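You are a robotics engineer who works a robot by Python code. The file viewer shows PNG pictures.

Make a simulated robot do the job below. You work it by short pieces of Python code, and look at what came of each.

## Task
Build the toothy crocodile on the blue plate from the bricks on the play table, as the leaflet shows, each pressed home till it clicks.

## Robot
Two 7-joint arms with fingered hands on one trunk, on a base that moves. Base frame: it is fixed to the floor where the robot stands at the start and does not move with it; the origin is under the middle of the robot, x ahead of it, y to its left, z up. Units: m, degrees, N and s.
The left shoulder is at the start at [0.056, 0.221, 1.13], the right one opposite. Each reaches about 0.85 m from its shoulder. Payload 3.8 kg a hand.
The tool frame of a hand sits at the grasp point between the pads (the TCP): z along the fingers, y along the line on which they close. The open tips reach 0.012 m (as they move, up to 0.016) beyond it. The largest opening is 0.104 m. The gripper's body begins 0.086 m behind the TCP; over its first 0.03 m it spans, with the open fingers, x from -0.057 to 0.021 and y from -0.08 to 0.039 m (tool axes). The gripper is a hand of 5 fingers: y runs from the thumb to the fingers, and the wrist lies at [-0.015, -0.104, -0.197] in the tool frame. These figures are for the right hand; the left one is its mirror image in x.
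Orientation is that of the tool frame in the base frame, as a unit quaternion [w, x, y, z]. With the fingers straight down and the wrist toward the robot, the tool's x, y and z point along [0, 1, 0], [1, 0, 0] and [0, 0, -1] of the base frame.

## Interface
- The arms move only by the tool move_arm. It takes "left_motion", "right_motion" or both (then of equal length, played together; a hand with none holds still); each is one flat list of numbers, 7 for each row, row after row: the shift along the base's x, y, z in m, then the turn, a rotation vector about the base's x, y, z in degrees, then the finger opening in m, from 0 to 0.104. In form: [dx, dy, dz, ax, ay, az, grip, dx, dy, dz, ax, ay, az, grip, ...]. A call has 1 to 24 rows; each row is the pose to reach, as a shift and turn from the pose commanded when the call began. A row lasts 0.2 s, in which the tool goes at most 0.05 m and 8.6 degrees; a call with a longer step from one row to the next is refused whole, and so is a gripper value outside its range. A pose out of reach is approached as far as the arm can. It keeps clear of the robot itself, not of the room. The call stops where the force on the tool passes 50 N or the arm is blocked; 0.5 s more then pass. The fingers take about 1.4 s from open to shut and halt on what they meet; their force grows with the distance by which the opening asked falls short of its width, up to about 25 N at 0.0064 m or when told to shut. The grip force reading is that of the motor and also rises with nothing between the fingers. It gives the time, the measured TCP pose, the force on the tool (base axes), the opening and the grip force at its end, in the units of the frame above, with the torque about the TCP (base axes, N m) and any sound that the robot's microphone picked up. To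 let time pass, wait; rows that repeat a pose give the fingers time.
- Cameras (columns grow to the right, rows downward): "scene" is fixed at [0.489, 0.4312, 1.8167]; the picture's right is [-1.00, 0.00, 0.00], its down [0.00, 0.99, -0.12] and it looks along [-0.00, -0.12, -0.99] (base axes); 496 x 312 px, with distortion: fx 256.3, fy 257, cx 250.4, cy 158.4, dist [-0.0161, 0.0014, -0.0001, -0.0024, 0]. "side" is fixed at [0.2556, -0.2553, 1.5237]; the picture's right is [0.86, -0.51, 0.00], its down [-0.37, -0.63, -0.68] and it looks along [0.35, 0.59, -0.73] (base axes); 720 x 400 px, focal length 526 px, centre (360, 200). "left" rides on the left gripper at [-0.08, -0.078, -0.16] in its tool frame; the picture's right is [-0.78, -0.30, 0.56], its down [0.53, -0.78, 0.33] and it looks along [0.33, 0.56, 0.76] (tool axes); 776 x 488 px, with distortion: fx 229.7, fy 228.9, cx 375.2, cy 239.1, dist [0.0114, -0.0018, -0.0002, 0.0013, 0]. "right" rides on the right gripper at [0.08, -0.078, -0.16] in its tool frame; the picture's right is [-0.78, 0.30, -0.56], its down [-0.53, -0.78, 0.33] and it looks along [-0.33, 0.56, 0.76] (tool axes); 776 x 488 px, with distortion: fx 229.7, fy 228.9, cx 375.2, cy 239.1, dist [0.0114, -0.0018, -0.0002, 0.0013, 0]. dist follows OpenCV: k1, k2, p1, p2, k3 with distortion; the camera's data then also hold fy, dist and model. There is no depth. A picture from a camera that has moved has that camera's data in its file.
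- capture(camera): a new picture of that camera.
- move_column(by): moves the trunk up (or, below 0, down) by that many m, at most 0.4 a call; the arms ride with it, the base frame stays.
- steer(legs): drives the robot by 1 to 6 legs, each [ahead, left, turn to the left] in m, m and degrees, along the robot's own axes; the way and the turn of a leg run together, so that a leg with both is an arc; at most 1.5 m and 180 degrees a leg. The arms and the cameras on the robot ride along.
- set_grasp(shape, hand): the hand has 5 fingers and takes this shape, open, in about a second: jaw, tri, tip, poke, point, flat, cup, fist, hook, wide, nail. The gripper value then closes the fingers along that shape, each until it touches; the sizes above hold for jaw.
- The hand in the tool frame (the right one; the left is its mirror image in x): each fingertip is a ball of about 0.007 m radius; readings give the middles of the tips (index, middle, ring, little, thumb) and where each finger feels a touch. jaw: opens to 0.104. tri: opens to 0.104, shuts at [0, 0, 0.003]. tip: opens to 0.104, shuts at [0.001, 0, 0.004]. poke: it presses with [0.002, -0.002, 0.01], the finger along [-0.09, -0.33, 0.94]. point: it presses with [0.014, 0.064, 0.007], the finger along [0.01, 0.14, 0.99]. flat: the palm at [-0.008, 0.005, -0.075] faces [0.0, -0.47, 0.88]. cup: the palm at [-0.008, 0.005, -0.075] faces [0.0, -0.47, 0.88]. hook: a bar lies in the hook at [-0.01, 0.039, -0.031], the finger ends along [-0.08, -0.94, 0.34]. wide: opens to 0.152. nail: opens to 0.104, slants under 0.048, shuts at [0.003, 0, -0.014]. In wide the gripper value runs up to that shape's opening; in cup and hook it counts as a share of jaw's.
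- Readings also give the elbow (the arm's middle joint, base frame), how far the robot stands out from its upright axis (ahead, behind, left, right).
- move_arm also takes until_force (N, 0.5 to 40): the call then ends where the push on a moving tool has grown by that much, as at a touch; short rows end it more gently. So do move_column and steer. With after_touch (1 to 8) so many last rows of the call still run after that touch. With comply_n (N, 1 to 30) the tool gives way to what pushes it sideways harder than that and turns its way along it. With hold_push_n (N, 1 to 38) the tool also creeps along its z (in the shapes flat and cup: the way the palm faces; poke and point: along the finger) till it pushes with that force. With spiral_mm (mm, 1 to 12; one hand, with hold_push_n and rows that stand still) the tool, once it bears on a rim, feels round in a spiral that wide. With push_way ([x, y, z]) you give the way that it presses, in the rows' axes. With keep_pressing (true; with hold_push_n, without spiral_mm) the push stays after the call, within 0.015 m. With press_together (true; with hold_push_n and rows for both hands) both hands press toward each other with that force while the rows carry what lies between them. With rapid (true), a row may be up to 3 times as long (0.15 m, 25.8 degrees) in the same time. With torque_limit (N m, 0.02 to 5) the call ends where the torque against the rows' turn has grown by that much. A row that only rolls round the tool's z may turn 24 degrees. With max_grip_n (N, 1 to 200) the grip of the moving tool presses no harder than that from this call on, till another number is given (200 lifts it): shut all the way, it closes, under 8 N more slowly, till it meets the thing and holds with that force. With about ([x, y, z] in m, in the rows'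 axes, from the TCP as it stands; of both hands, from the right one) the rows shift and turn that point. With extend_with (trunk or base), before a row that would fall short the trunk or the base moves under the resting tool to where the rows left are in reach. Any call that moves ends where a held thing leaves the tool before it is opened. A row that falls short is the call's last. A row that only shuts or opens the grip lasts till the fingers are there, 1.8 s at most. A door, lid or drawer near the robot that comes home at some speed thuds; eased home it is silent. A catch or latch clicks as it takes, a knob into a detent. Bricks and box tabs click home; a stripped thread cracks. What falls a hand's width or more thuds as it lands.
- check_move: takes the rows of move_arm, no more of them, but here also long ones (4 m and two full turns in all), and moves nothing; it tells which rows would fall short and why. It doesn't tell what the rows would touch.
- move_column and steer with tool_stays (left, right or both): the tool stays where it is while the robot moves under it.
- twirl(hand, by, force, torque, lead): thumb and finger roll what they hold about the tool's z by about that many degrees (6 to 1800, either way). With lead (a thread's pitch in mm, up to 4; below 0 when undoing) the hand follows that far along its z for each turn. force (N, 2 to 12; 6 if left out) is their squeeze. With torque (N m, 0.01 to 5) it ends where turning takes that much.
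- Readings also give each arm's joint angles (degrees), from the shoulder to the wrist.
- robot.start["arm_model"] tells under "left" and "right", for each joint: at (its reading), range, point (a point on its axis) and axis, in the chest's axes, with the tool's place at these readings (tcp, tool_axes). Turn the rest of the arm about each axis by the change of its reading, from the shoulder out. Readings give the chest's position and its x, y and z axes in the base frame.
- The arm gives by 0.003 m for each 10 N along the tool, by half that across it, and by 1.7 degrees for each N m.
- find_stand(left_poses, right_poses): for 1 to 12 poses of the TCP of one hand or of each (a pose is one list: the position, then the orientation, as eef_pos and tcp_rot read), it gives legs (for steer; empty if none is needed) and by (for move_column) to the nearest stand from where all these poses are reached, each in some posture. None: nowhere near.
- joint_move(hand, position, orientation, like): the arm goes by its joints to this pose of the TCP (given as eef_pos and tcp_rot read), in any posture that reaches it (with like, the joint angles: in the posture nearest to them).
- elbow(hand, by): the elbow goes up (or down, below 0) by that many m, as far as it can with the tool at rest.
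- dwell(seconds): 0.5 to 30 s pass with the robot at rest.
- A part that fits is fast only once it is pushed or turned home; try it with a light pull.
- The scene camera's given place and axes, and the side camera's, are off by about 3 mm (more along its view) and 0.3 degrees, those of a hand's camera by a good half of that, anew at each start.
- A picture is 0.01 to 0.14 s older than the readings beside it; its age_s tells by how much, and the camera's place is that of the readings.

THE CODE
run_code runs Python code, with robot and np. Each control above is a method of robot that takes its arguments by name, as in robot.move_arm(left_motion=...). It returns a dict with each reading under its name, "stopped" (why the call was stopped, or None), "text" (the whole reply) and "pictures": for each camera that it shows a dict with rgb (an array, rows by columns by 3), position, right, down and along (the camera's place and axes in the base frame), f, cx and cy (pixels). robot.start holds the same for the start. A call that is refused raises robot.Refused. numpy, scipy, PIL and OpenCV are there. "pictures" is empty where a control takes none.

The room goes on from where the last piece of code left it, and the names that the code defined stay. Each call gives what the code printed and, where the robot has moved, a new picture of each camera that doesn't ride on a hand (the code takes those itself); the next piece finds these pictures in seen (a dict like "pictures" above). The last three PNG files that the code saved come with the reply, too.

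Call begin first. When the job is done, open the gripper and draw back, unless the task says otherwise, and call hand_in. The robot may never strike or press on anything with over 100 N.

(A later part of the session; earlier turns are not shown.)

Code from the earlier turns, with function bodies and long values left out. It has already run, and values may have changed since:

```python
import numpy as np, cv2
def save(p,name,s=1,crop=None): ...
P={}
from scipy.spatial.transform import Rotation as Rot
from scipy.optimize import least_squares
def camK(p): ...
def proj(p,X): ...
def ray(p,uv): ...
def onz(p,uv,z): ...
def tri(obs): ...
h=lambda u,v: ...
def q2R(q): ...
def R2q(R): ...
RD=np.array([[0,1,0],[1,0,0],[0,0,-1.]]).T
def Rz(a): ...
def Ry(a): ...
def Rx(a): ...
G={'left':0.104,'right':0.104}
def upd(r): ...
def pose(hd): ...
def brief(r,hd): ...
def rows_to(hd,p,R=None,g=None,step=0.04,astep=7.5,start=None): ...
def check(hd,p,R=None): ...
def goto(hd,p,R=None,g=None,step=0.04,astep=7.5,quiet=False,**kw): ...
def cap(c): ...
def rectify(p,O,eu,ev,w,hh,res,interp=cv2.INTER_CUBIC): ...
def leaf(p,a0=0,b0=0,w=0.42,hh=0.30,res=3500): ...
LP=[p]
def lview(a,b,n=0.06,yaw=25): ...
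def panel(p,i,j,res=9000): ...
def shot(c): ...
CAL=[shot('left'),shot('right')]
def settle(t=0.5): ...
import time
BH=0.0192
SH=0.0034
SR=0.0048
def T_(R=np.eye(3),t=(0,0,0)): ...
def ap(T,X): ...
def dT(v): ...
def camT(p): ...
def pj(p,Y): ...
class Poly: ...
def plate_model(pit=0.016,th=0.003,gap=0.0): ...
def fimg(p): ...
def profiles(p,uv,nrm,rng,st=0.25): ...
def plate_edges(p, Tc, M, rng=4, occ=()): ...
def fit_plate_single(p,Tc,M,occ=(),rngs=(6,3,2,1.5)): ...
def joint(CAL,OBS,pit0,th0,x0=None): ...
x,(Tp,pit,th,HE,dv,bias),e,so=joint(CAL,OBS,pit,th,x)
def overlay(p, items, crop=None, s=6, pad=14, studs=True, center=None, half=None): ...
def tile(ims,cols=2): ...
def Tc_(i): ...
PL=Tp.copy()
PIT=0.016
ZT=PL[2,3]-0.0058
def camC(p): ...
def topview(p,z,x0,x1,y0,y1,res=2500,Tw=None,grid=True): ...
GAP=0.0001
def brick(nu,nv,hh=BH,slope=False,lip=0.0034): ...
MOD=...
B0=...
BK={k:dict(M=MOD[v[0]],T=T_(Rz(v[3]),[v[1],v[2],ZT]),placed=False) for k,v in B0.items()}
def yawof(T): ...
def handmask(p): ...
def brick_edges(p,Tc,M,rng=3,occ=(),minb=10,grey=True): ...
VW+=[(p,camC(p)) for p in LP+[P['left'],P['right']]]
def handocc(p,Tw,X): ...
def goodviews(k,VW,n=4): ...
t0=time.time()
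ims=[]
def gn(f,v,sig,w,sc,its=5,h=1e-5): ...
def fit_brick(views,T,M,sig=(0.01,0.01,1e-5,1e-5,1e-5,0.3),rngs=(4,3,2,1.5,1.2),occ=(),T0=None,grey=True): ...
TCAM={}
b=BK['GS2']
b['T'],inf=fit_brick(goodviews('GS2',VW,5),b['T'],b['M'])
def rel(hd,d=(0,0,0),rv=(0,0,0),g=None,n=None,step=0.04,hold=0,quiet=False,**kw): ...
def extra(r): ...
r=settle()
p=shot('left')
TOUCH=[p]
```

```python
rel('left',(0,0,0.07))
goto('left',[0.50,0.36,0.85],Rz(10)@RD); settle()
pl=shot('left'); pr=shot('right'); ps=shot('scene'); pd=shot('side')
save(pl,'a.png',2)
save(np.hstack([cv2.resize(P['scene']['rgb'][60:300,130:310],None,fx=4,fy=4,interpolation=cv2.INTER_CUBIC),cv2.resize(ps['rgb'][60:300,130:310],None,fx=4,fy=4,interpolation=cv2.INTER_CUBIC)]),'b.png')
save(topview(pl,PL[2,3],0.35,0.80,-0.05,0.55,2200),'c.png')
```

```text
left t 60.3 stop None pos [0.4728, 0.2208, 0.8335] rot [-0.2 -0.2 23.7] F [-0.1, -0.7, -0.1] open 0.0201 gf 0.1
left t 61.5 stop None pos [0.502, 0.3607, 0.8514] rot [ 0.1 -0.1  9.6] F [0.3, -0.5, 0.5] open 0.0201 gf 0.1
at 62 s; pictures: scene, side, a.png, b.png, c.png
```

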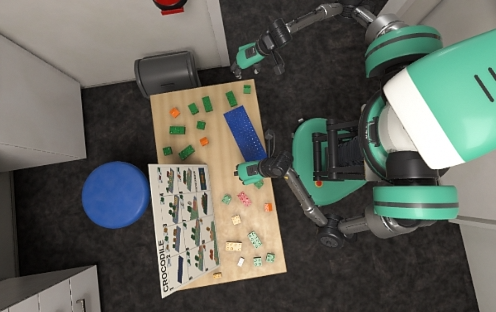

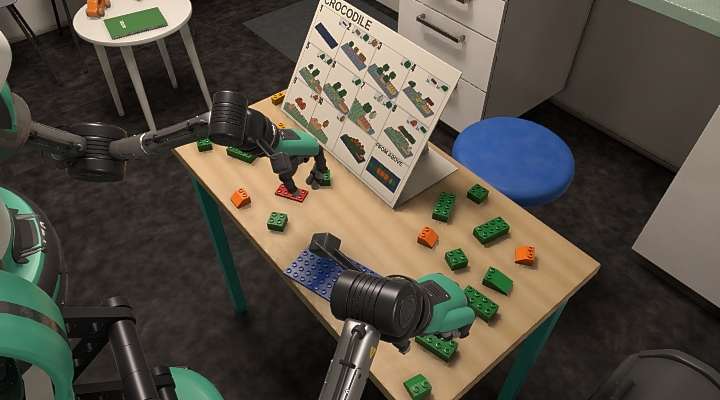

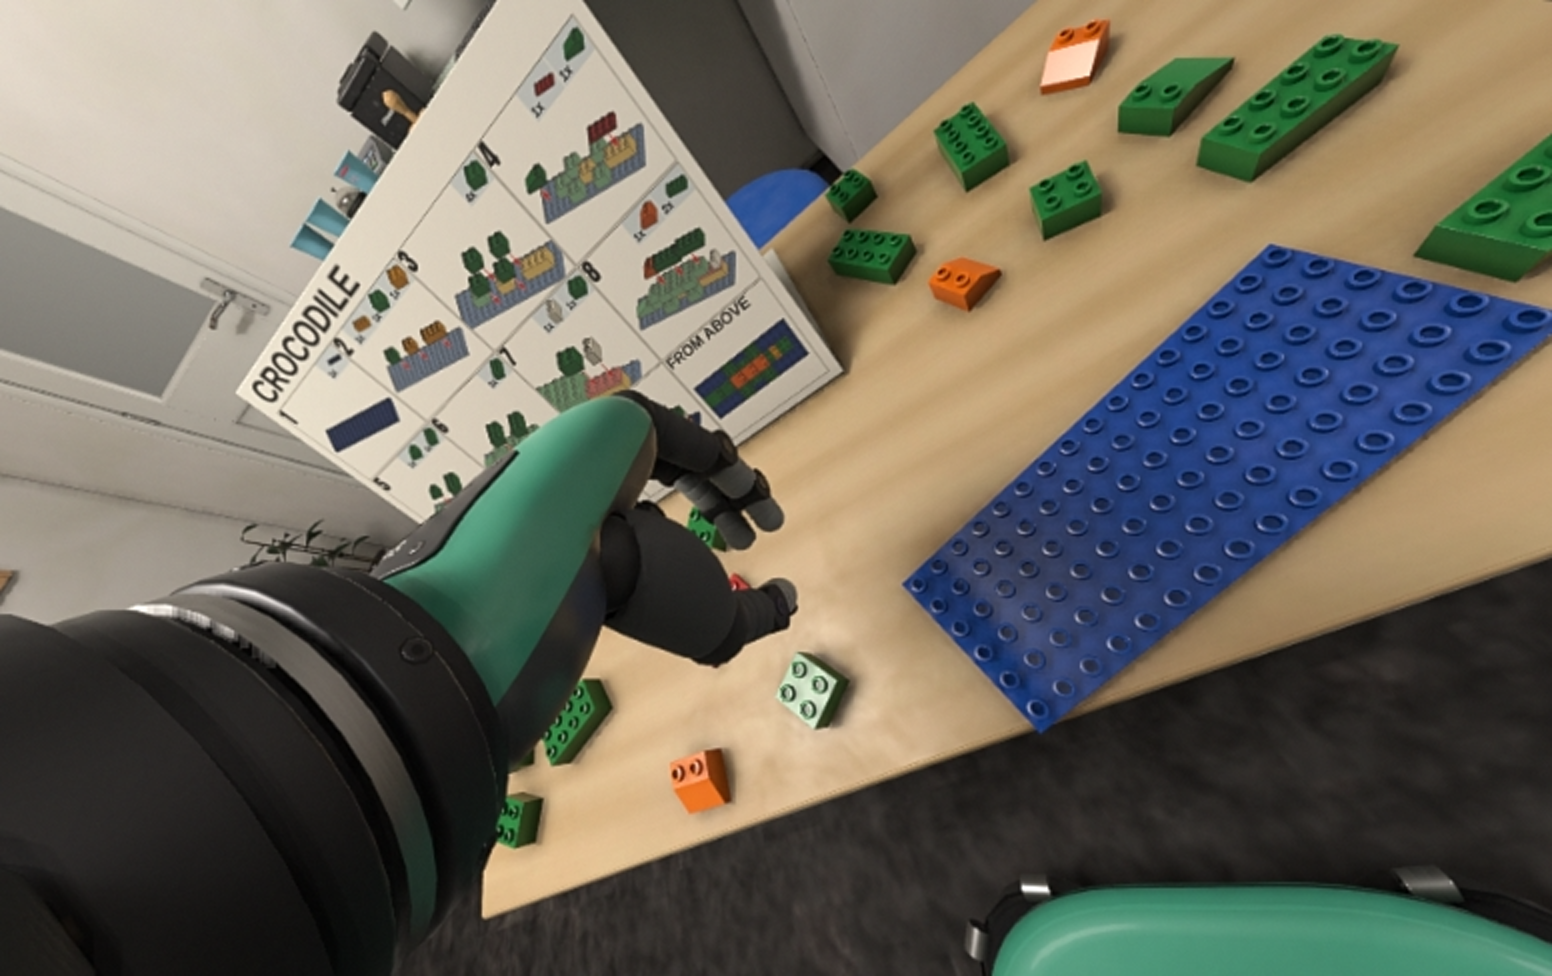

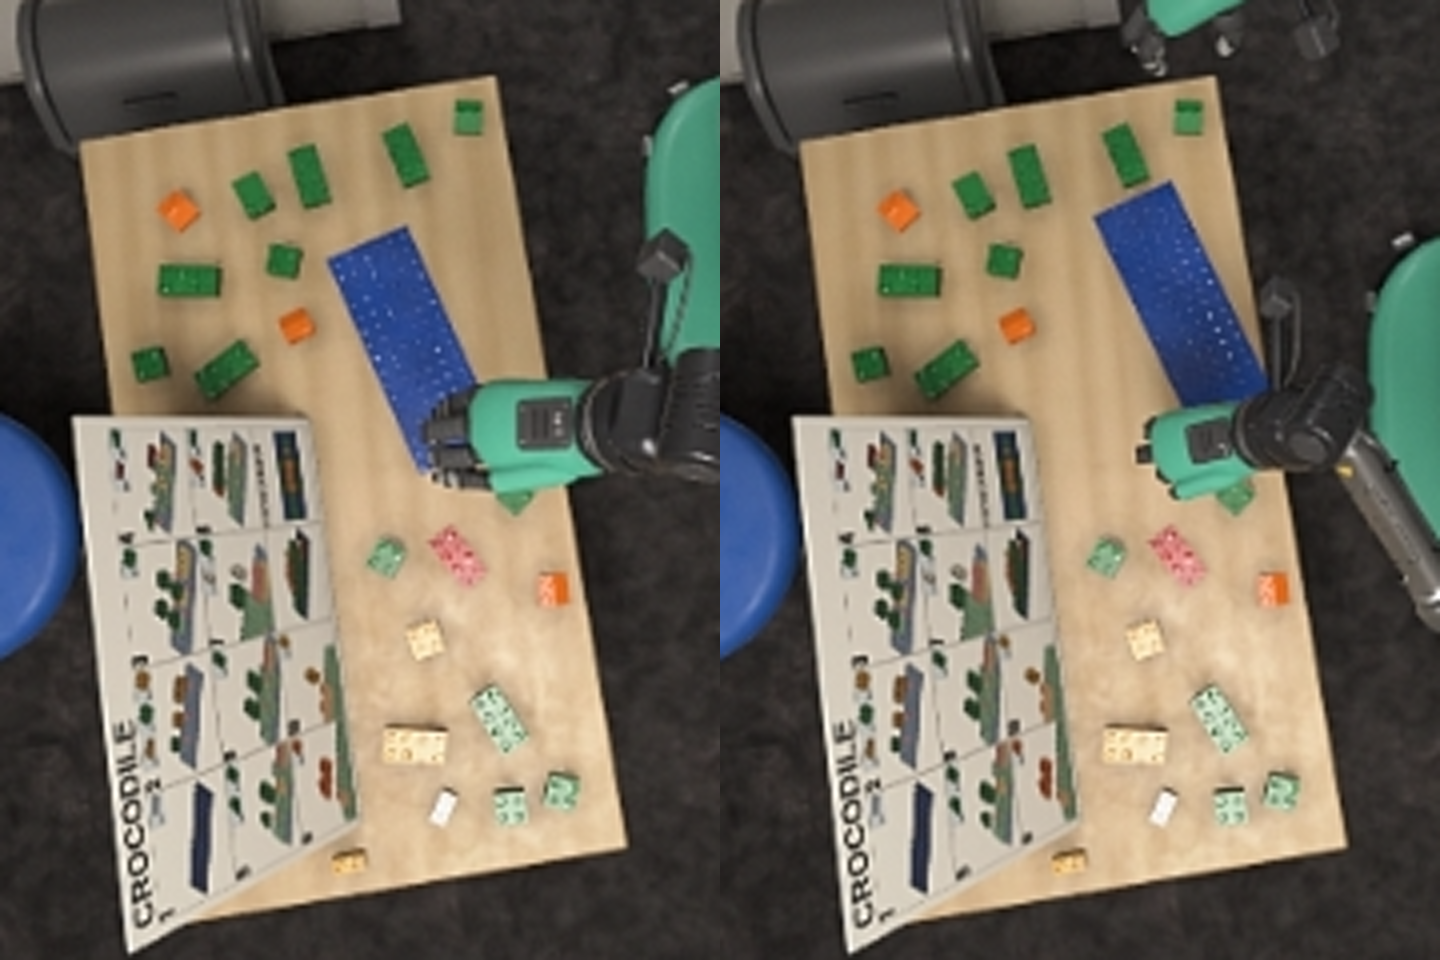

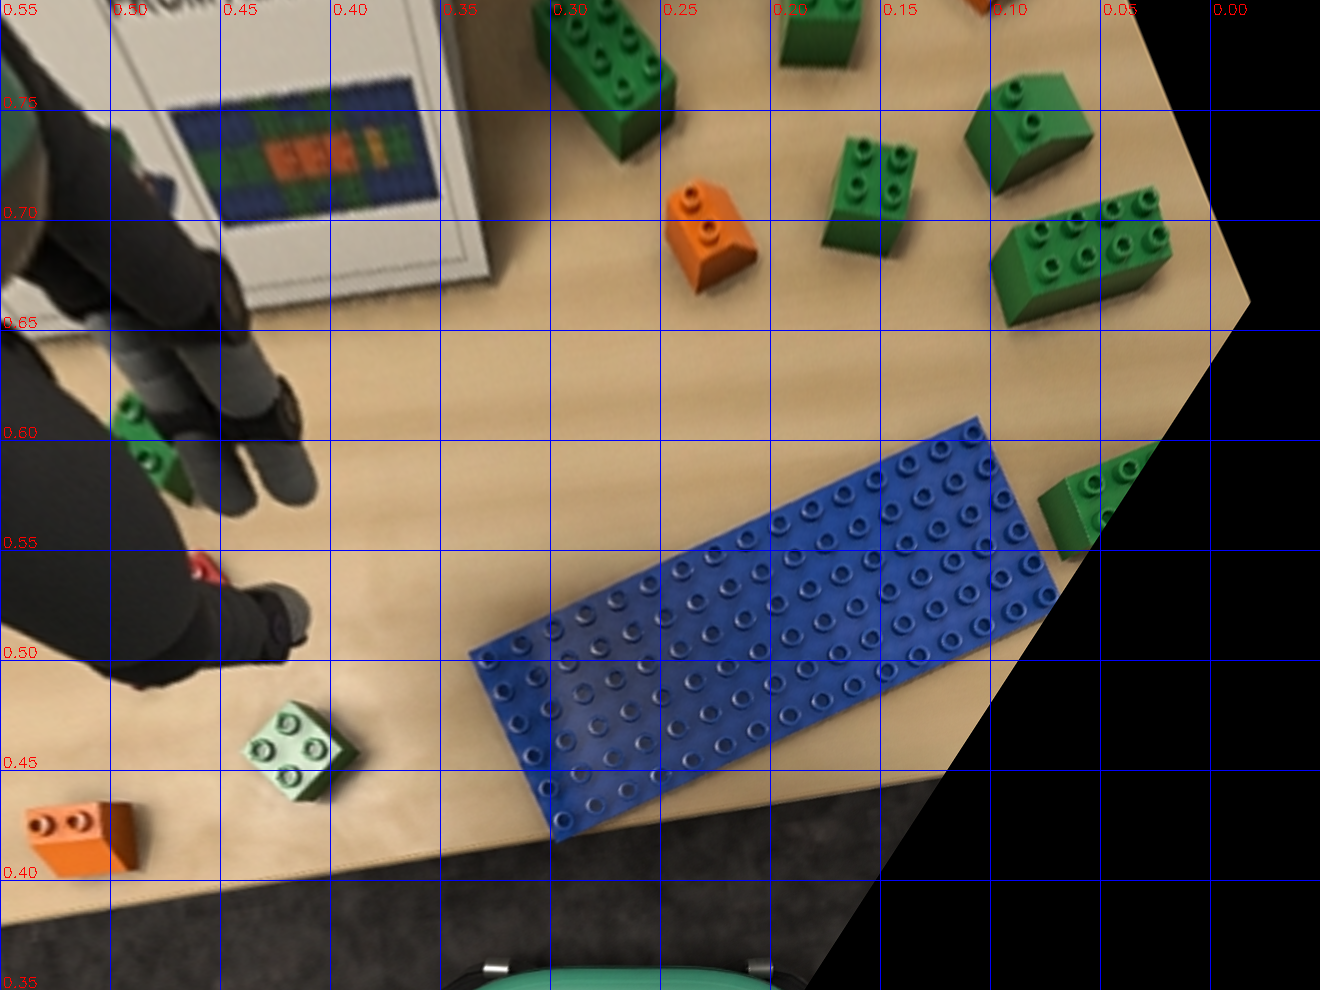

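```python
PL0=PL.copy()
PM=plate_model(0.016,0.0058,0.0002)
def fit_plate_world(views,T,rngs=(8,5,3,2,1.5),sig=(0.02,0.02,1e-5,1e-5,1e-5,0.2),occ=()):
    T0=T.copy();v=np.zeros(6)
    for rng in rngs:
        ob=[(p,np.linalg.inv(Tw),plate_edges(p,np.linalg.inv(Tw)@T0@dT(v),PM,rng,occ)) for p,Tw in views]
        def f(v): return np.concatenate([((pj(p,ap(Ti@T0@dT(v),X))-uv)*n).sum(1) for p,Ti,(X,uv,n,eid) in ob if len(X)])
        v,C=gn(f,v,sig,np.ones(len(f(v))),max(0.4,rng*0.4))
    e=f(v); return T0@dT(v),len(e),np.median(abs(e))*1.48
PL,n,e=fit_plate_world([(pl,camC(pl)),(TOUCH[0],camC(TOUCH[0]))],T_(Rz(-65),[0.5135,0.2025,PL0[2,3]]))
print(PL[:3,3],yawof(PL),n,e,'moved',PL[:3,3]-PL0[:3,3])
p=TOUCH[0]
Tc,ob,e=fit_plate_single(p,np.linalg.inv(camC(p))@PL,PM)
Tt=np.linalg.inv(Tc)@np.linalg.inv(TCAM['left']@HE['left'])
print('tool in plate',Tt[:3,3],'touch',ap(Tt,[[-0.0094,0.0177,0.012]]),'tips',ap(Tt,p['tips'][[0,1,4]]))
goto('left',[0.60,0.33,0.77],Rz(20)@RD); settle()
p=shot('left'); save(p,'a.png',2)
rel('left',(0,0,-0.02))
r=rel('left',(0,0,-0.026),n=20,until_force=2.5); print(r.get('left_touch'))
r=settle(); brief(r,'left'); p=shot('left'); TOUCH.append(p); print(r.get('left_touch'),r['left_mean force'],p['tips'])
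print('tool from camera reading',(camT(p)@np.linalg.inv(TCAM['left']))[:3,3])
Tc,ob,e=fit_plate_single(p,np.linalg.inv(camC(p))@PL,PM)
Tt=np.linalg.inv(Tc)@np.linalg.inv(TCAM['left']@HE['left']); print('tool in plate',Tt[:3,3],e.std())
rel('left',(0,0,0.04))
```

```text
[0.51392888 0.20218335 0.72537923] -65.00312487544933 543 0.3500037886745107 moved [-5.22142769e-02 -4.96600143e-02  7.36770185e-07]
tool in plate [-0.03273269 -0.02743663  0.01764744] touch [[-0.02293238 -0.00992974  0.00568447]] tips [[-0.02425553 -0.01081582  0.01388229]
 [-0.04094007 -0.00994048  0.01387734]
 [-0.03371126 -0.04431296  0.01451507]]
left t 63.2 stop None pos [0.5983, 0.33, 0.7672] rot [-0.1  0.4 20.2] F [0.0, 0.1, 0.3] open 0.0201 gf 0.1
left t 64.3 stop None pos [0.5985, 0.3313, 0.7481] rot [ 0.   0.2 20. ] F [-0.3, 0.3, 0.8] open 0.0201 gf 0.1
left t 67.9 stop stopped in row 15 (left hand): the force on the tool changed by as much as was asked; the commanded pose now lies on the row's line, as far along as the tool got pos [0.6003, 0.329, 0.7332] rot [-0.1  0.2 20. ] F [-0.9, 0.5, 1.5] open 0.0202 gf 0.1
[None, [0.0131, 0.0154, 0.0125], None, None, [-0.003, -0.0207, 0.0123]]
left t 68.4 stop None pos [0.6004, 0.329, 0.7332] rot [-0.1  0.2 20. ] F [0.3, 1.0, 0.3] open 0.0202 gf 0.2
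[None, [0.0133, 0.0146, 0.0114], None, None, [-0.0023, -0.0209, 0.0118]] [-0.16, 0.25, 1.03] [[-0.0081  0.0168  0.004 ]
 [ 0.0086  0.0173  0.0038]
 [ 0.025  -0.0076 -0.0552]
 [ 0.0363 -0.0073 -0.062 ]
 [ 0.0006 -0.0169  0.0031]]
tool from camera reading [0.60213011 0.32896514 0.73238021]
tool in plate [-0.0783423   0.13228819  0.00680641] 0.20728392553523667
left t 69.1 stop None pos [0.5977, 0.3288, 0.7697] rot [-0.1  0.2 20. ] F [-0.4, 0.6, 0.0] open 0.0189 gf 0.0
at 69 s; pictures: scene, side, a.png
```

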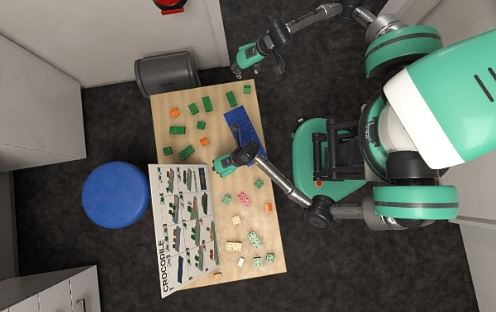

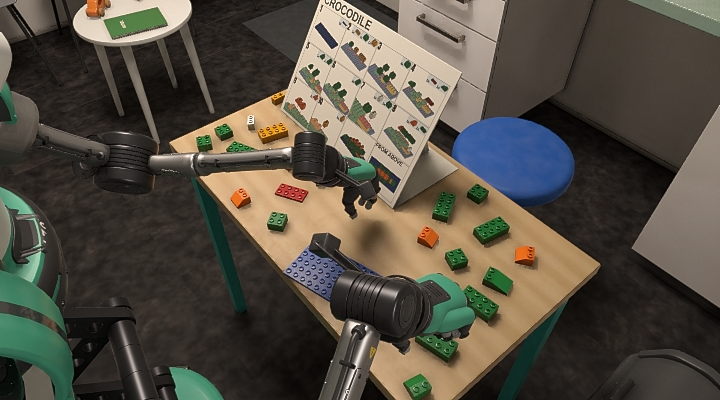

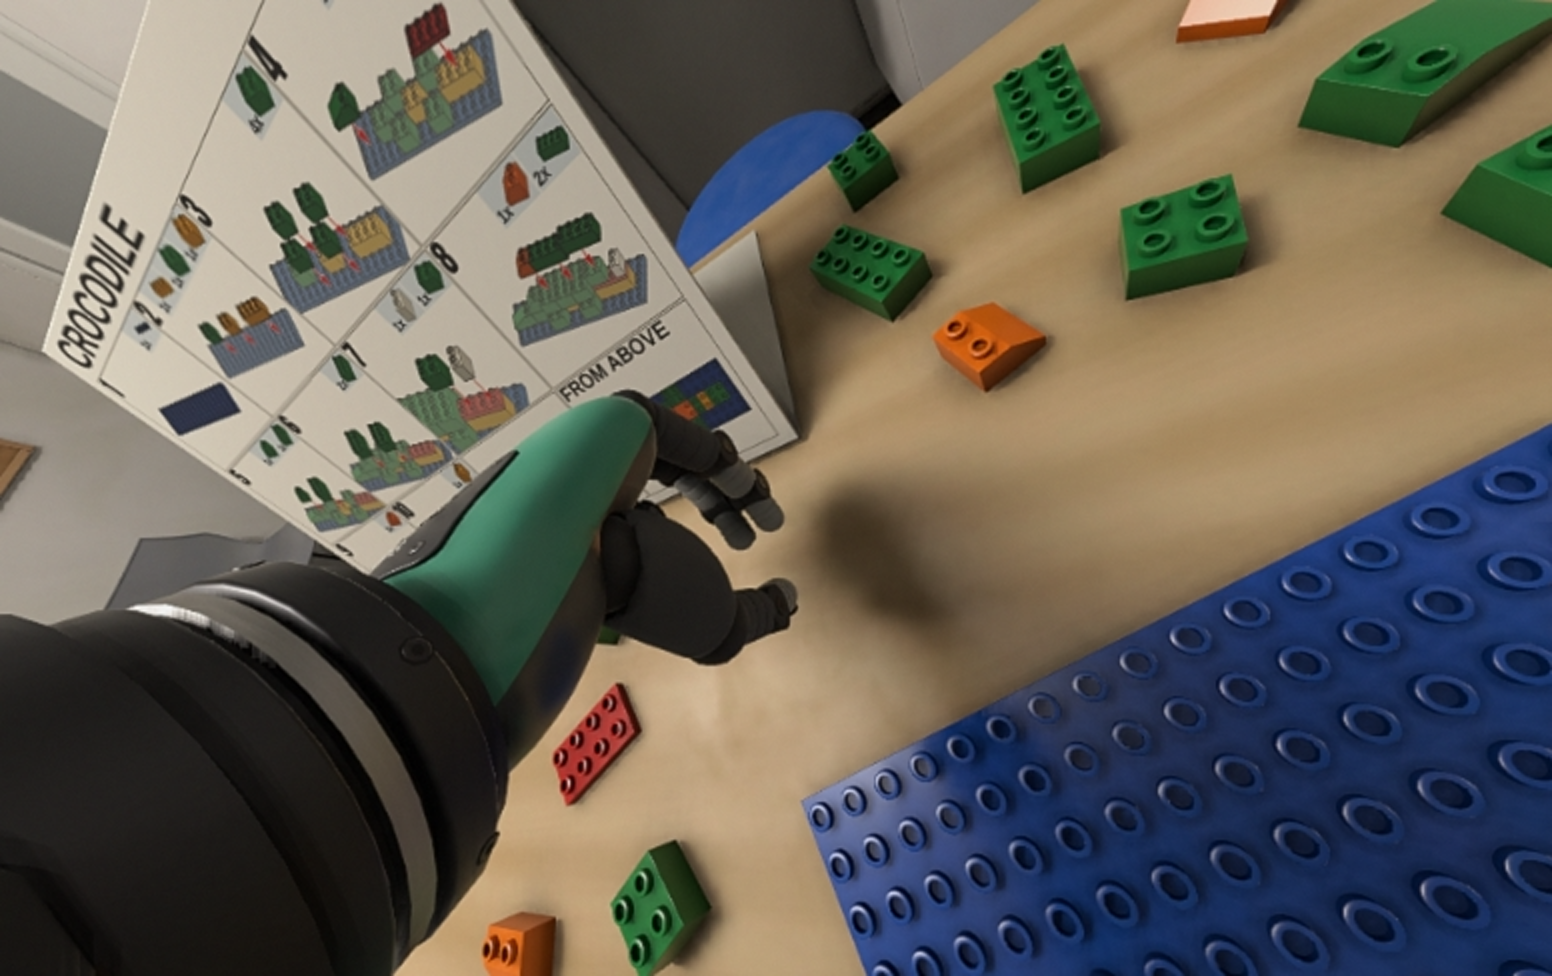

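```python
ZT=0.7208; TH=0.0064
CAL2=CAL+[pl,TOUCH[0],TOUCH[1]]
PMc=plate_model(0.016,0.0056,0.0001)
def joint2(x0,OBS):
    n=len(CAL2)
    def unpack(x):
        return [T_(Rz(x[2]),[x[0],x[1],x[6]]),T_(Rz(x[5]),[x[3],x[4],x[6]])],x[7],x[8],{'left':dT(x[9:15]),'right':dT(x[15:21])},x[22:].reshape(n,6),x[21]
    def res(x):
        Tps,sc,th,HE,dv,bias=unpack(x); out=[]
        for i,(p,(X,uv,nn,eid)) in enumerate(zip(CAL2,OBS)):
            Tc=np.linalg.inv(camT(p)@HE[p['cam']]@dT(dv[i]))@Tps[int(i>=len(CAL))]
            out.append((((pj(p,ap(Tc,X*np.array([sc,sc,th/0.0056])))-uv)*nn).sum(1)+bias)/np.where(X[:,2]<-1e-3,2.0,0.8))
        out+= [dv[:,:3].ravel()/0.0007,dv[:,3:].ravel()/0.002,x[9:12]/0.002,x[12:15]/0.004,x[15:18]/0.002,x[18:21]/0.004,[(x[6]-ZT-TH)/0.0003]]
        return np.concatenate(out)
    s=np.r_[1e-3,1e-3,.1,1e-3,1e-3,.1,1e-3,1e-2,1e-3,[1e-3]*12,0.1,[1e-3]*(6*n)]
    so=least_squares(res,x0,x_scale=s,loss='soft_l1'); return so.x,unpack(so.x)
OBS=[]
for i,p in enumerate(CAL2):
    Tc,ob,e=fit_plate_single(p,np.linalg.inv(camC(p))@(PL0 if i<len(CAL) else PL),PMc,rngs=(4,2,1.5)); OBS.append(ob)
x2=np.r_[PL0[:2,3],yawof(PL0),PL[:2,3],yawof(PL),ZT+TH,1,0.0056,x[6:18],0,np.zeros(6*len(CAL2))]
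x2,(Tps,sc,th2,HE2,dv2,bias)=joint2(x2,OBS)
print(x2[:9].round(4),bias);print(x2[9:21].reshape(4,3).round(4));print((dv2*1000).round(1))
```

```text
[ 5.66500e-01  2.52100e-01 -6.61921e+01  5.14600e-01  2.02300e-01
 -6.50040e+01  7.27100e-01  9.95100e-01  5.20000e-03] 0.07939507402251147
[[-0.0003  0.0014 -0.0044]
 [-0.0005 -0.0013  0.0015]
 [-0.0002 -0.0001 -0.0034]
 [ 0.0012  0.0075 -0.0018]]
[[-0.1  0.  -0.1  0.5 -0.3  0.5]
 [-0.4  0.   0.3 -0.1 -0.3  0.9]
 [ 0.1 -0.  -0.3  0.4  0.4  1.1]
 [ 0.3  0.4 -0.4 -0.7  2.5 -2.9]
 [-0.3  0.   0.1  0.4  0.  -0.4]
 [ 0.3 -0.2  0.1  0.1 -0.2 -0.4]
 [-0.1 -0.2 -0.   0.2 -0.6  0.2]
 [-0.   0.3 -0.1 -1.2  1.7 -0.5]
 [ 0.1 -1.3 -2.3  1.7 -1.3  0.6]
 [ 0.1  0.   0.2 -0.4 -0.2 -0.4]
 [-0.2 -0.3 -0.1  0.8 -0.3  1. ]
 [-0.5  0.3  0.4 -0.6 -0.7  0.3]
 [ 0.5  0.4  0.1 -1.2  0.7 -0.7]
 [-0.2  0.1  0.4  0.8  0.1  0.6]
 [ 0.1 -0.3 -0.   0.9  0.2 -0. ]
 [ 0.2  0.4 -0.3 -1.5  0.  -1. ]]
at 69 s; pictures: none, as the robot has not moved
```

```python
HE=HE2; PIT=0.01593; PL=Tps[1].copy(); PL0=Tps[0].copy()
PM=plate_model(PIT,0.0053,0.0001)
MOD={'22':brick(2,2),'24':brick(4,2),'12':brick(2,1),'P':brick(4,2,BH/3),'S2':brick(2,2,slope=True),'S3':brick(3,2,slope=True)}
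VW=[(p,camT(p)@HE[p['cam']]@dT(dv2[i])) for i,p in enumerate(CAL2)]+[(p,camC(p)) for p in LP+[P['left'],P['right']]]
for k,b in BK.items():
    b['M']=MOD[B0[k][0]]; b['T'][2,3]=ZT
    b['T'],inf=fit_brick(goodviews(k,VW,5),b['T'],b['M'],rngs=(3,2,1.5),grey=k!='W12')
    print(k,b['T'][:2,3].round(4),round(yawof(b['T']),1),round(inf['rms'],2),end='; ')
def plate_now(hd,T=None,**kw):
    p=shot(hd); T,n,e=fit_plate_world([(p,camC(p))],PL if T is None else T,**kw)
    print('plate',T[:2,3].round(4),round(yawof(T),2),n,round(e,2)); return T,p
print()
goto('left',ap(PL,[0,0,0.035]),Rz(25)@RD,g=0.02); settle()
T,p=plate_now('left')
if np.linalg.norm(T[:2,3]-PL[:2,3])<0.004:
    r=rel('left',(0,0,-0.026),n=16,until_force=2.5)
    dirn=(PL0[:3,3]-PL[:3,3]);dirn[2]=0;dirn/=np.linalg.norm(dirn)
    r=rel('left',(0,0,0),n=3,hold_push_n=4)
    r=rel('left',dirn*0.01,n=6,hold_push_n=4); print(r['text'][-400:])
    T,p=plate_now('left',rngs=(12,8,5,3,2,1.5))
save(p,'a.png',2)
```

```text
G22a [0.5941 0.4754] -26.8 0.72; Y22 [0.5516 0.5585] 19.5 0.42; Y24 [0.5623 0.6652] -3.1 0.46; R24 [0.5196 0.4751] -52.2 0.65; W12 [0.5328 0.7264] 67.7 0.49; G24a [0.4764 0.6392] -57.7 0.44; G22b [0.4646 0.7267] 6.4 0.45; G22c [0.4133 0.7113] -13.5 0.71; G22d [0.4586 0.4111] 46.5 0.41; O1 [0.4187 0.5089] 5.5 0.45; Y12 [0.6264 0.7809] 10.9 1.09; G22e [0.8486 0.2702] 14.7 0.63; G24b [0.7661 0.2766] 38.1 0.53; G24c [0.8081 0.1796] -1.2 0.36; O2 [0.8228 0.1015] -46.2 0.35; O3 [0.6927 0.2277] 118.6 0.58; G22f [0.7064 0.1585] -10.1 0.42; GS3 [0.7431 0.082 ] 121.1 0.56; G24d [0.6803 0.0635] -73.4 0.49; G24e [0.5745 0.0405] -68.2 0.46; GS2 [ 0.5067 -0.004 ] -93.1 0.64; 
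left t 70.4 stop None pos [0.5146, 0.2036, 0.765] rot [-0.3 -0.2 25.1] F [0.2, -1.1, -0.7] open 0.0207 gf 0.0
plate [0.5149 0.2009] -64.89 258 0.19
left t 74.6 stop stopped in row 16 (left hand): the force on the tool changed by as much as was asked; the commanded pose now lies on the row's line, as far along as the tool got pos [0.518, 0.2026, 0.7423] rot [-0.3  0.  25.1] F [0.0, 0.1, 1.6] open 0.0207 gf 0.0
left t 75.3 stop None pos [0.5178, 0.2021, 0.7424] rot [-0.4 -0.2 25.1] F [-0.5, 0.7, 3.7] open 0.0205 gf 0.1
left t 77.0 stop None pos [0.5253, 0.2105, 0.7428] rot [-0.3 -0.2 24.9] F [-0.7, -1.9, 1.6] open 0.0205 gf 0.1
0.3, 58.9, -17.0, 121.9, 51.0, -77.5, 26.9]
right_elbow: [0.1367, -0.2053, 0.9909]
left joints allow a turn about the tool's z of: [160.0, -40.0]
trunk travel left (down, up): [-0.209, 0.247]
robot x, y, heading: [-0.0002, 0.2656, 0.0]
stands out: [0.575, 0.316, 0.335, 0.547]
chest position: [0.0153, 0.263, 1.1355]
chest axes: [[0.9871, 0.0, -0.1598], [0.0, 1.0, 0.0002], [0.1598, -0.0002, 0.9871]]
plate [0.5159 0.2027] -64.95 247 0.3
at 77 s; pictures: scene, side, a.png
```

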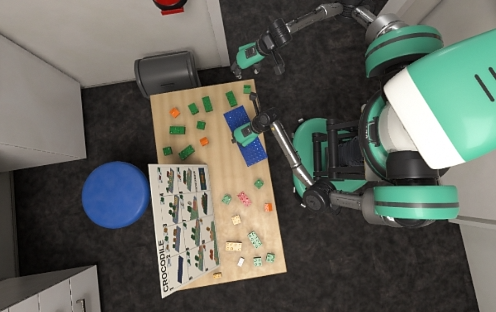

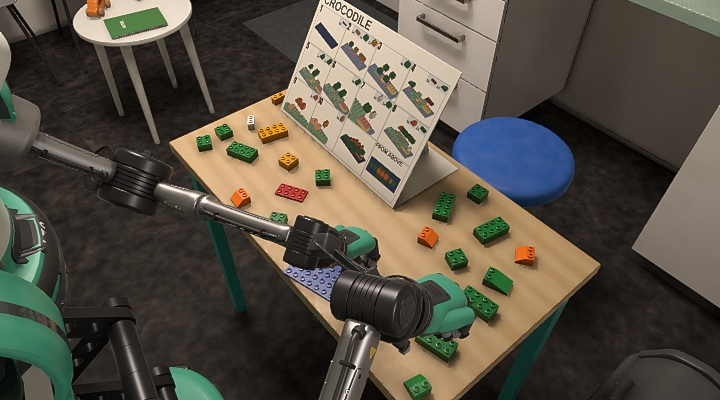

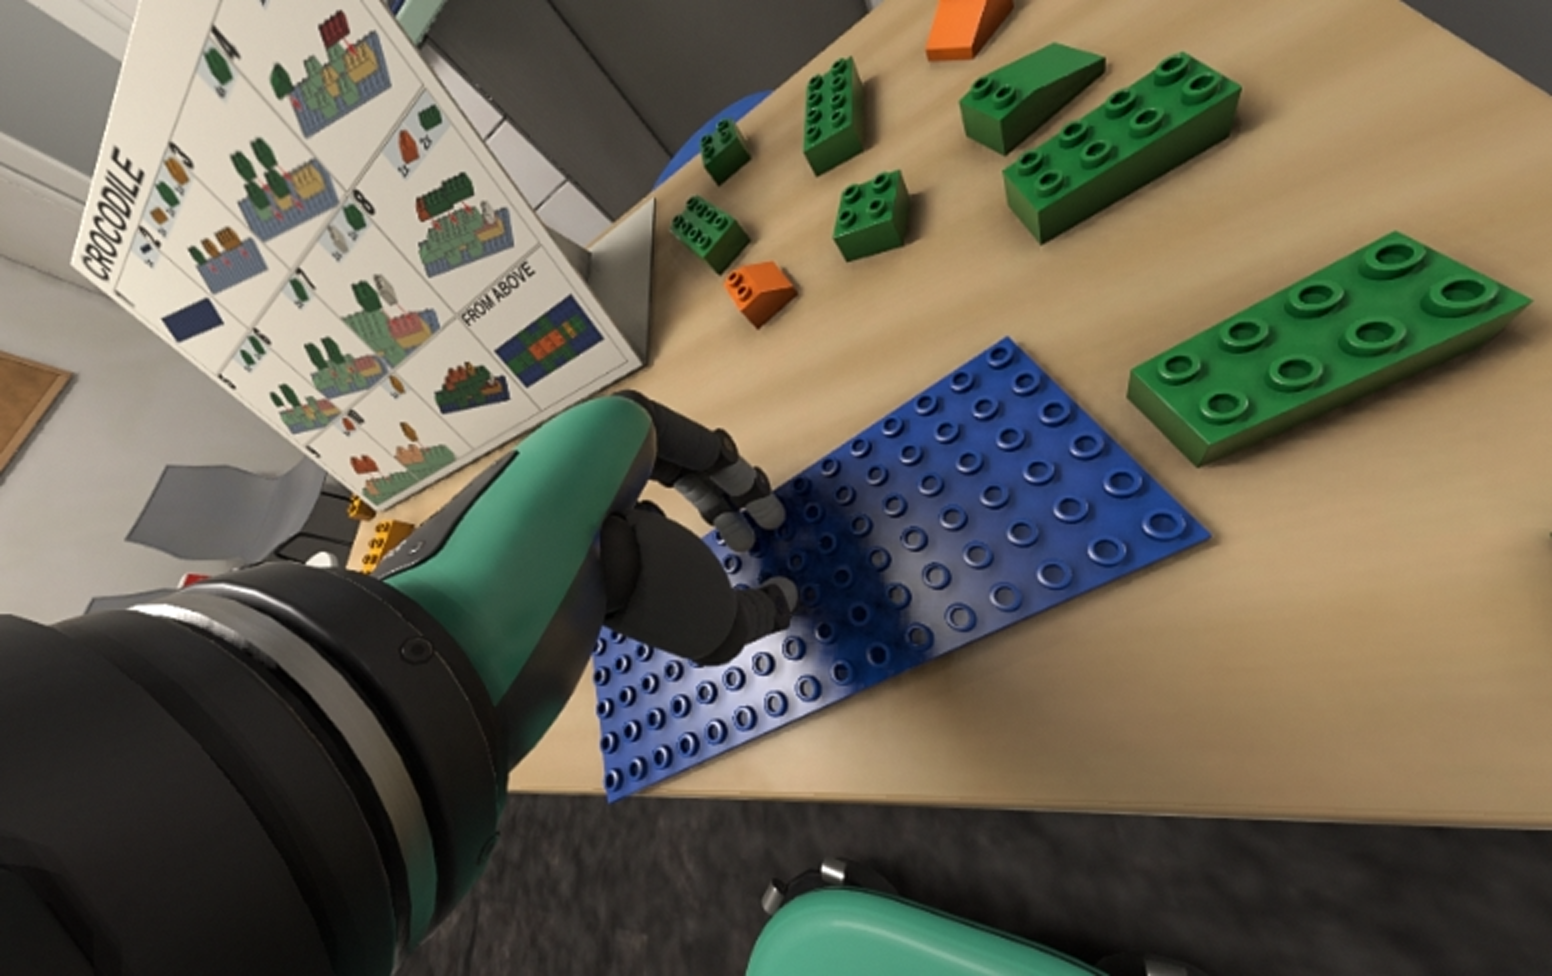

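```python
rel('left',(0,0,0.02))
st=PL[:3,3]-dirn*0.078; 
goto('left',[st[0],st[1],0.765],Rz(25)@RD,g=0.004); settle()
goto('left',[st[0],st[1],0.7355],Rz(25)@RD,step=0.008,until_force=3); settle()
T,p=plate_now('left')
r=rel('left',dirn*0.028,n=14,until_force=4); print(r.get('left_touch'))
T,p=plate_now('left',rngs=(16,12,8,5,3,2,1.5))
save(p,'a.png',2)
```

```text
left t 77.7 stop None pos [0.5238, 0.2086, 0.7631] rot [-0.4 -0.1 25. ] F [1.2, 0.0, 0.4] open 0.0188 gf 0.2
left t 78.8 stop None pos [0.4557, 0.1496, 0.7624] rot [ 0.1 -0.4 25.2] F [-0.5, 0.7, -0.2] open 0.0074 gf 6.1
left t 80.8 stop None pos [0.4607, 0.1468, 0.7352] rot [ 0.2  0.3 25.6] F [0.2, -0.7, 0.8] open 0.0041 gf 0.1
plate [0.5146 0.2008] -64.89 149 0.18
left t 84.7 stop None pos [0.4822, 0.1672, 0.7352] rot [ 0.2  0.1 25.2] F [-0.5, 1.2, 1.4] open 0.0048 gf 0.1
[None, [0.012, 0.0139, 0.0088], None, None, None]
plate [0.528  0.2125] -63.95 149 0.12
at 85 s; pictures: scene, side, a.png
```

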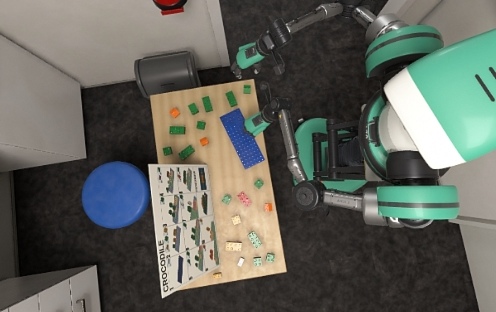

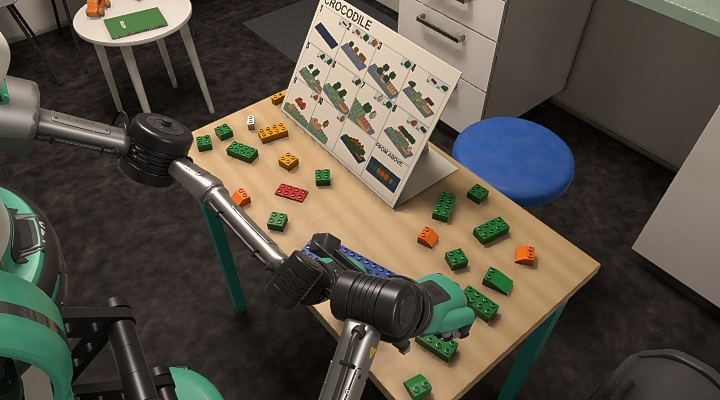

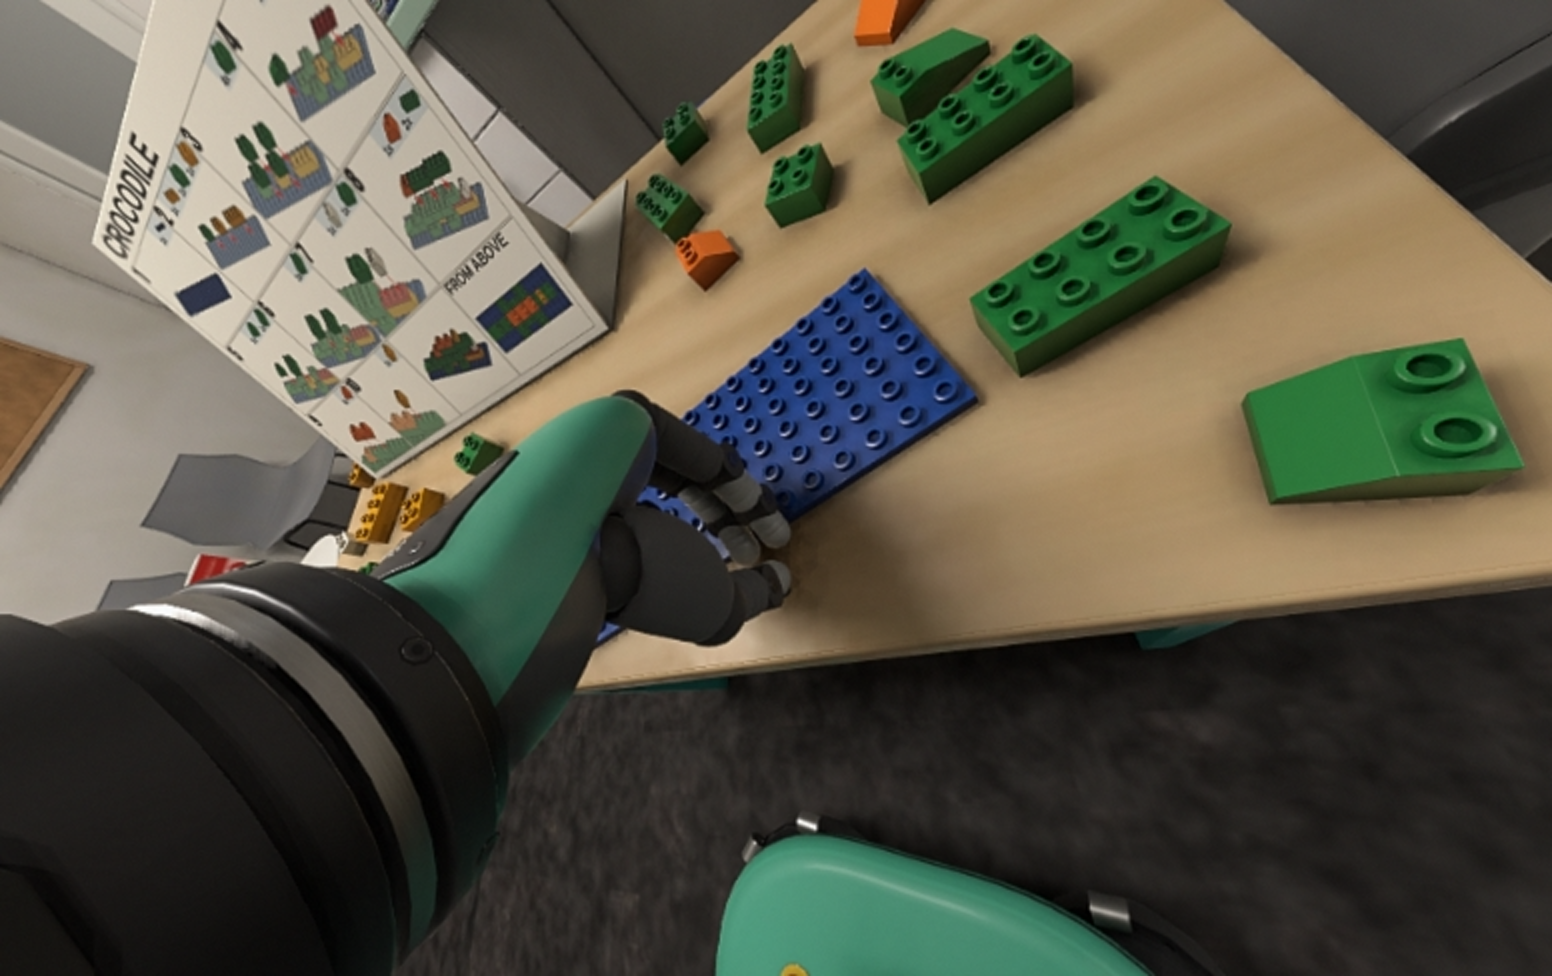

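```python
r=rel('left',dirn*0.018,n=10,until_force=4)
rel('left',-dirn*0.008); rel('left',(0,0,0.06))
goto('left',[0.53,0.33,0.82],Rz(15)@RD,g=0.05); settle()
PL,p=plate_now('left',T_(Rz(-63.5),[0.541,0.225,PL[2,3]]),rngs=(12,8,5,3,2,1.5))
print(np.linalg.norm(PL[:2,3]-PL0[:2,3]),np.linalg.norm(PL[:2,3]-Tps[1][:2,3]))
save(overlay(p,[(PM,np.linalg.inv(camC(p))@PL,(255,255,0))],crop=(330,100,776,420),s=3),'a.png')
for k,yaw in(('Y24',87),('Y24',-3),('Y22',19.5),('G22a',-27),('G22d',46.5),('G22d',-43.5),('G22b',6),('G22c',-13.5),('R24',38),('O1',95),('O1',-85)):
    print(k,yaw,check('left',BK[k]['T'][:3,3]+[0,0,0.016],Rz(yaw)@RD).split('\n')[0])
```

```text
left t 87.2 stop None pos [0.4968, 0.1803, 0.7363] rot [ 0.3  0.2 25.3] F [0.7, 0.2, 0.6] open 0.0053 gf 0.1
left t 87.7 stop None pos [0.4898, 0.1742, 0.7365] rot [ 0.2  0.  25.2] F [0.6, 0.0, -0.6] open 0.0048 gf 0.1
left t 88.6 stop None pos [0.4903, 0.1751, 0.7961] rot [ 0.2  0.2 25.2] F [0.1, -0.5, -0.1] open 0.0048 gf 0.0
left t 90.1 stop None pos [0.5282, 0.3316, 0.8196] rot [-0.1 -0.1 15.1] F [0.7, -0.4, -0.3] open 0.0486 gf 0.1
plate [0.5416 0.2277] -64.27 277 0.34
0.03483975607518989 0.03708283922445562
Y24 87 every row is in reach
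Y24 -3 every row is in reach
Y22 19.5 every row is in reach
G22a -27 every row is in reach
G22d 46.5 every row is in reach
G22d -43.5 every row is in reach
G22b 6 every row is in reach
G22c -13.5 every row is in reach
R24 38 every row is in reach
O1 95 every row is in reach
O1 -85 every row is in reach
at 91 s; pictures: scene, side, a.png
```

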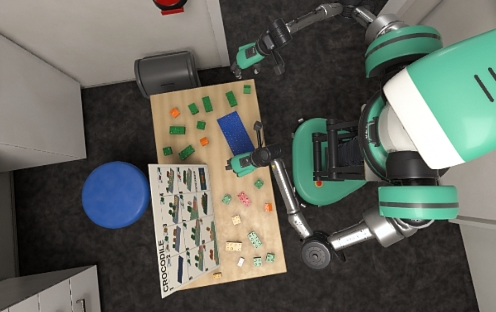

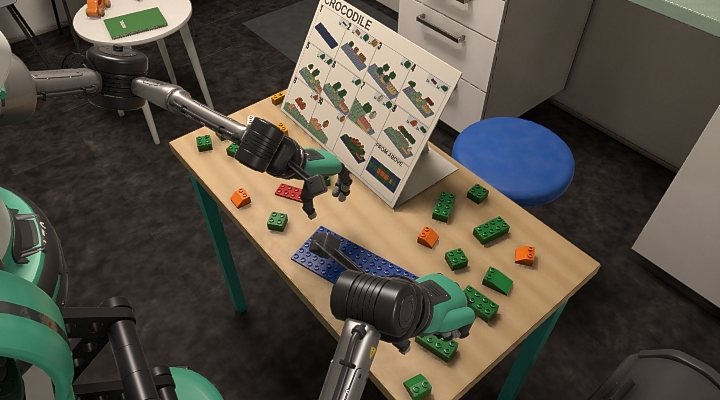

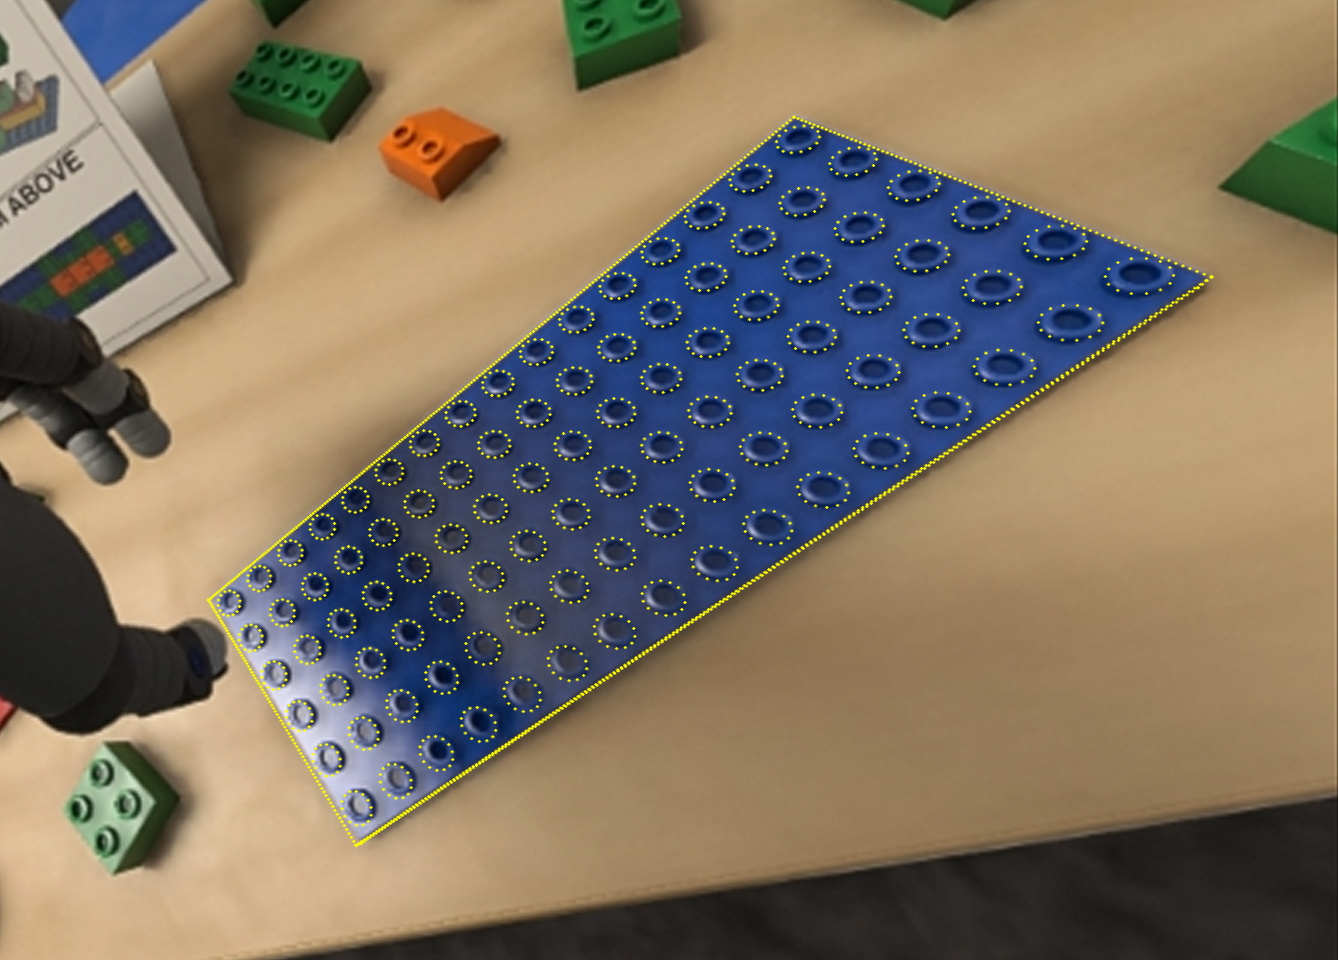

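```python
def wrap(a,per=360): return (a+per/2)%per-per/2
def toolT(p): return camT(p)@np.linalg.inv(TCAM[p['cam']])
def tyaw(T): return np.degrees(np.arctan2(T[1,1],T[0,1]))
def others(k,near=0.12):
    return [(b['M'],b['T']) for n,b in BK.items() if n!=k and np.linalg.norm(b['T'][:2,3]-BK[k]['T'][:2,3])<near]
def look_brick(hd,k,show='a.png',rngs=(5,4,3,2,1.5,1.2)):
    p=shot(hd); b=BK[k]
    T,inf=fit_brick([(p,camC(p))],b['T'],b['M'],rngs=rngs,occ=others(k),grey=k!='W12')
    print(k,'seen',T[:2,3].round(4),round(yawof(T),1),'shift mm',((T-b['T'])[:2,3]*1000).round(1),'n',inf['n'],'rms %.2f'%inf['rms'],'score %.0f'%inf['score'])
    Tc=np.linalg.inv(camC(p))@T
    p['ov']=overlay(p,[(b['M'],Tc,(255,0,255))],center=pj(p,Tc[None,:3,3])[0],half=(60,55),s=6)
    if show: save(p['ov'],show)
    return p,T,inf
def move_rel_to(hd,Tnow,pos,R,**kw):
    return rel(hd,np.array(pos)-Tnow[:3,3],Rot.from_matrix(R@Tnow[:3,:3].T).as_rotvec(degrees=True),**kw)
def approach(hd,k,yaw,g,hz=0.05,safe=0.83):
    b=BK[k]; p0,R0=pose(hd)
    if p0[2]<safe-0.01: goto(hd,[p0[0],p0[1],safe],quiet=True)
    c=b['T'][:3,3]
    ck=check(hd,[c[0],c[1],ZT+0.016],Rz(yaw)@RD)
    if 'every row' not in ck: print(ck); return None
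    goto(hd,[c[0],c[1],safe],Rz(yaw)@RD,g=g,quiet=True)
    goto(hd,[c[0],c[1],ZT+hz],Rz(yaw)@RD,g=g); settle()
    return look_brick(hd,k)
p,T,inf=approach('left','Y22',19.5,0.052)
save(p,'b.png',2)
```

```text
left t 93.6 stop None pos [0.5506, 0.5578, 0.7683] rot [-0.1 -0.1 19.4] F [0.8, 0.3, 0.0] open 0.0515 gf 0.2
Y22 seen [0.5524 0.5575] 19.4 shift mm [ 0.8 -0.9] n 176 rms 0.45 score 66
at 94 s; pictures: scene, side, a.png, b.png
```

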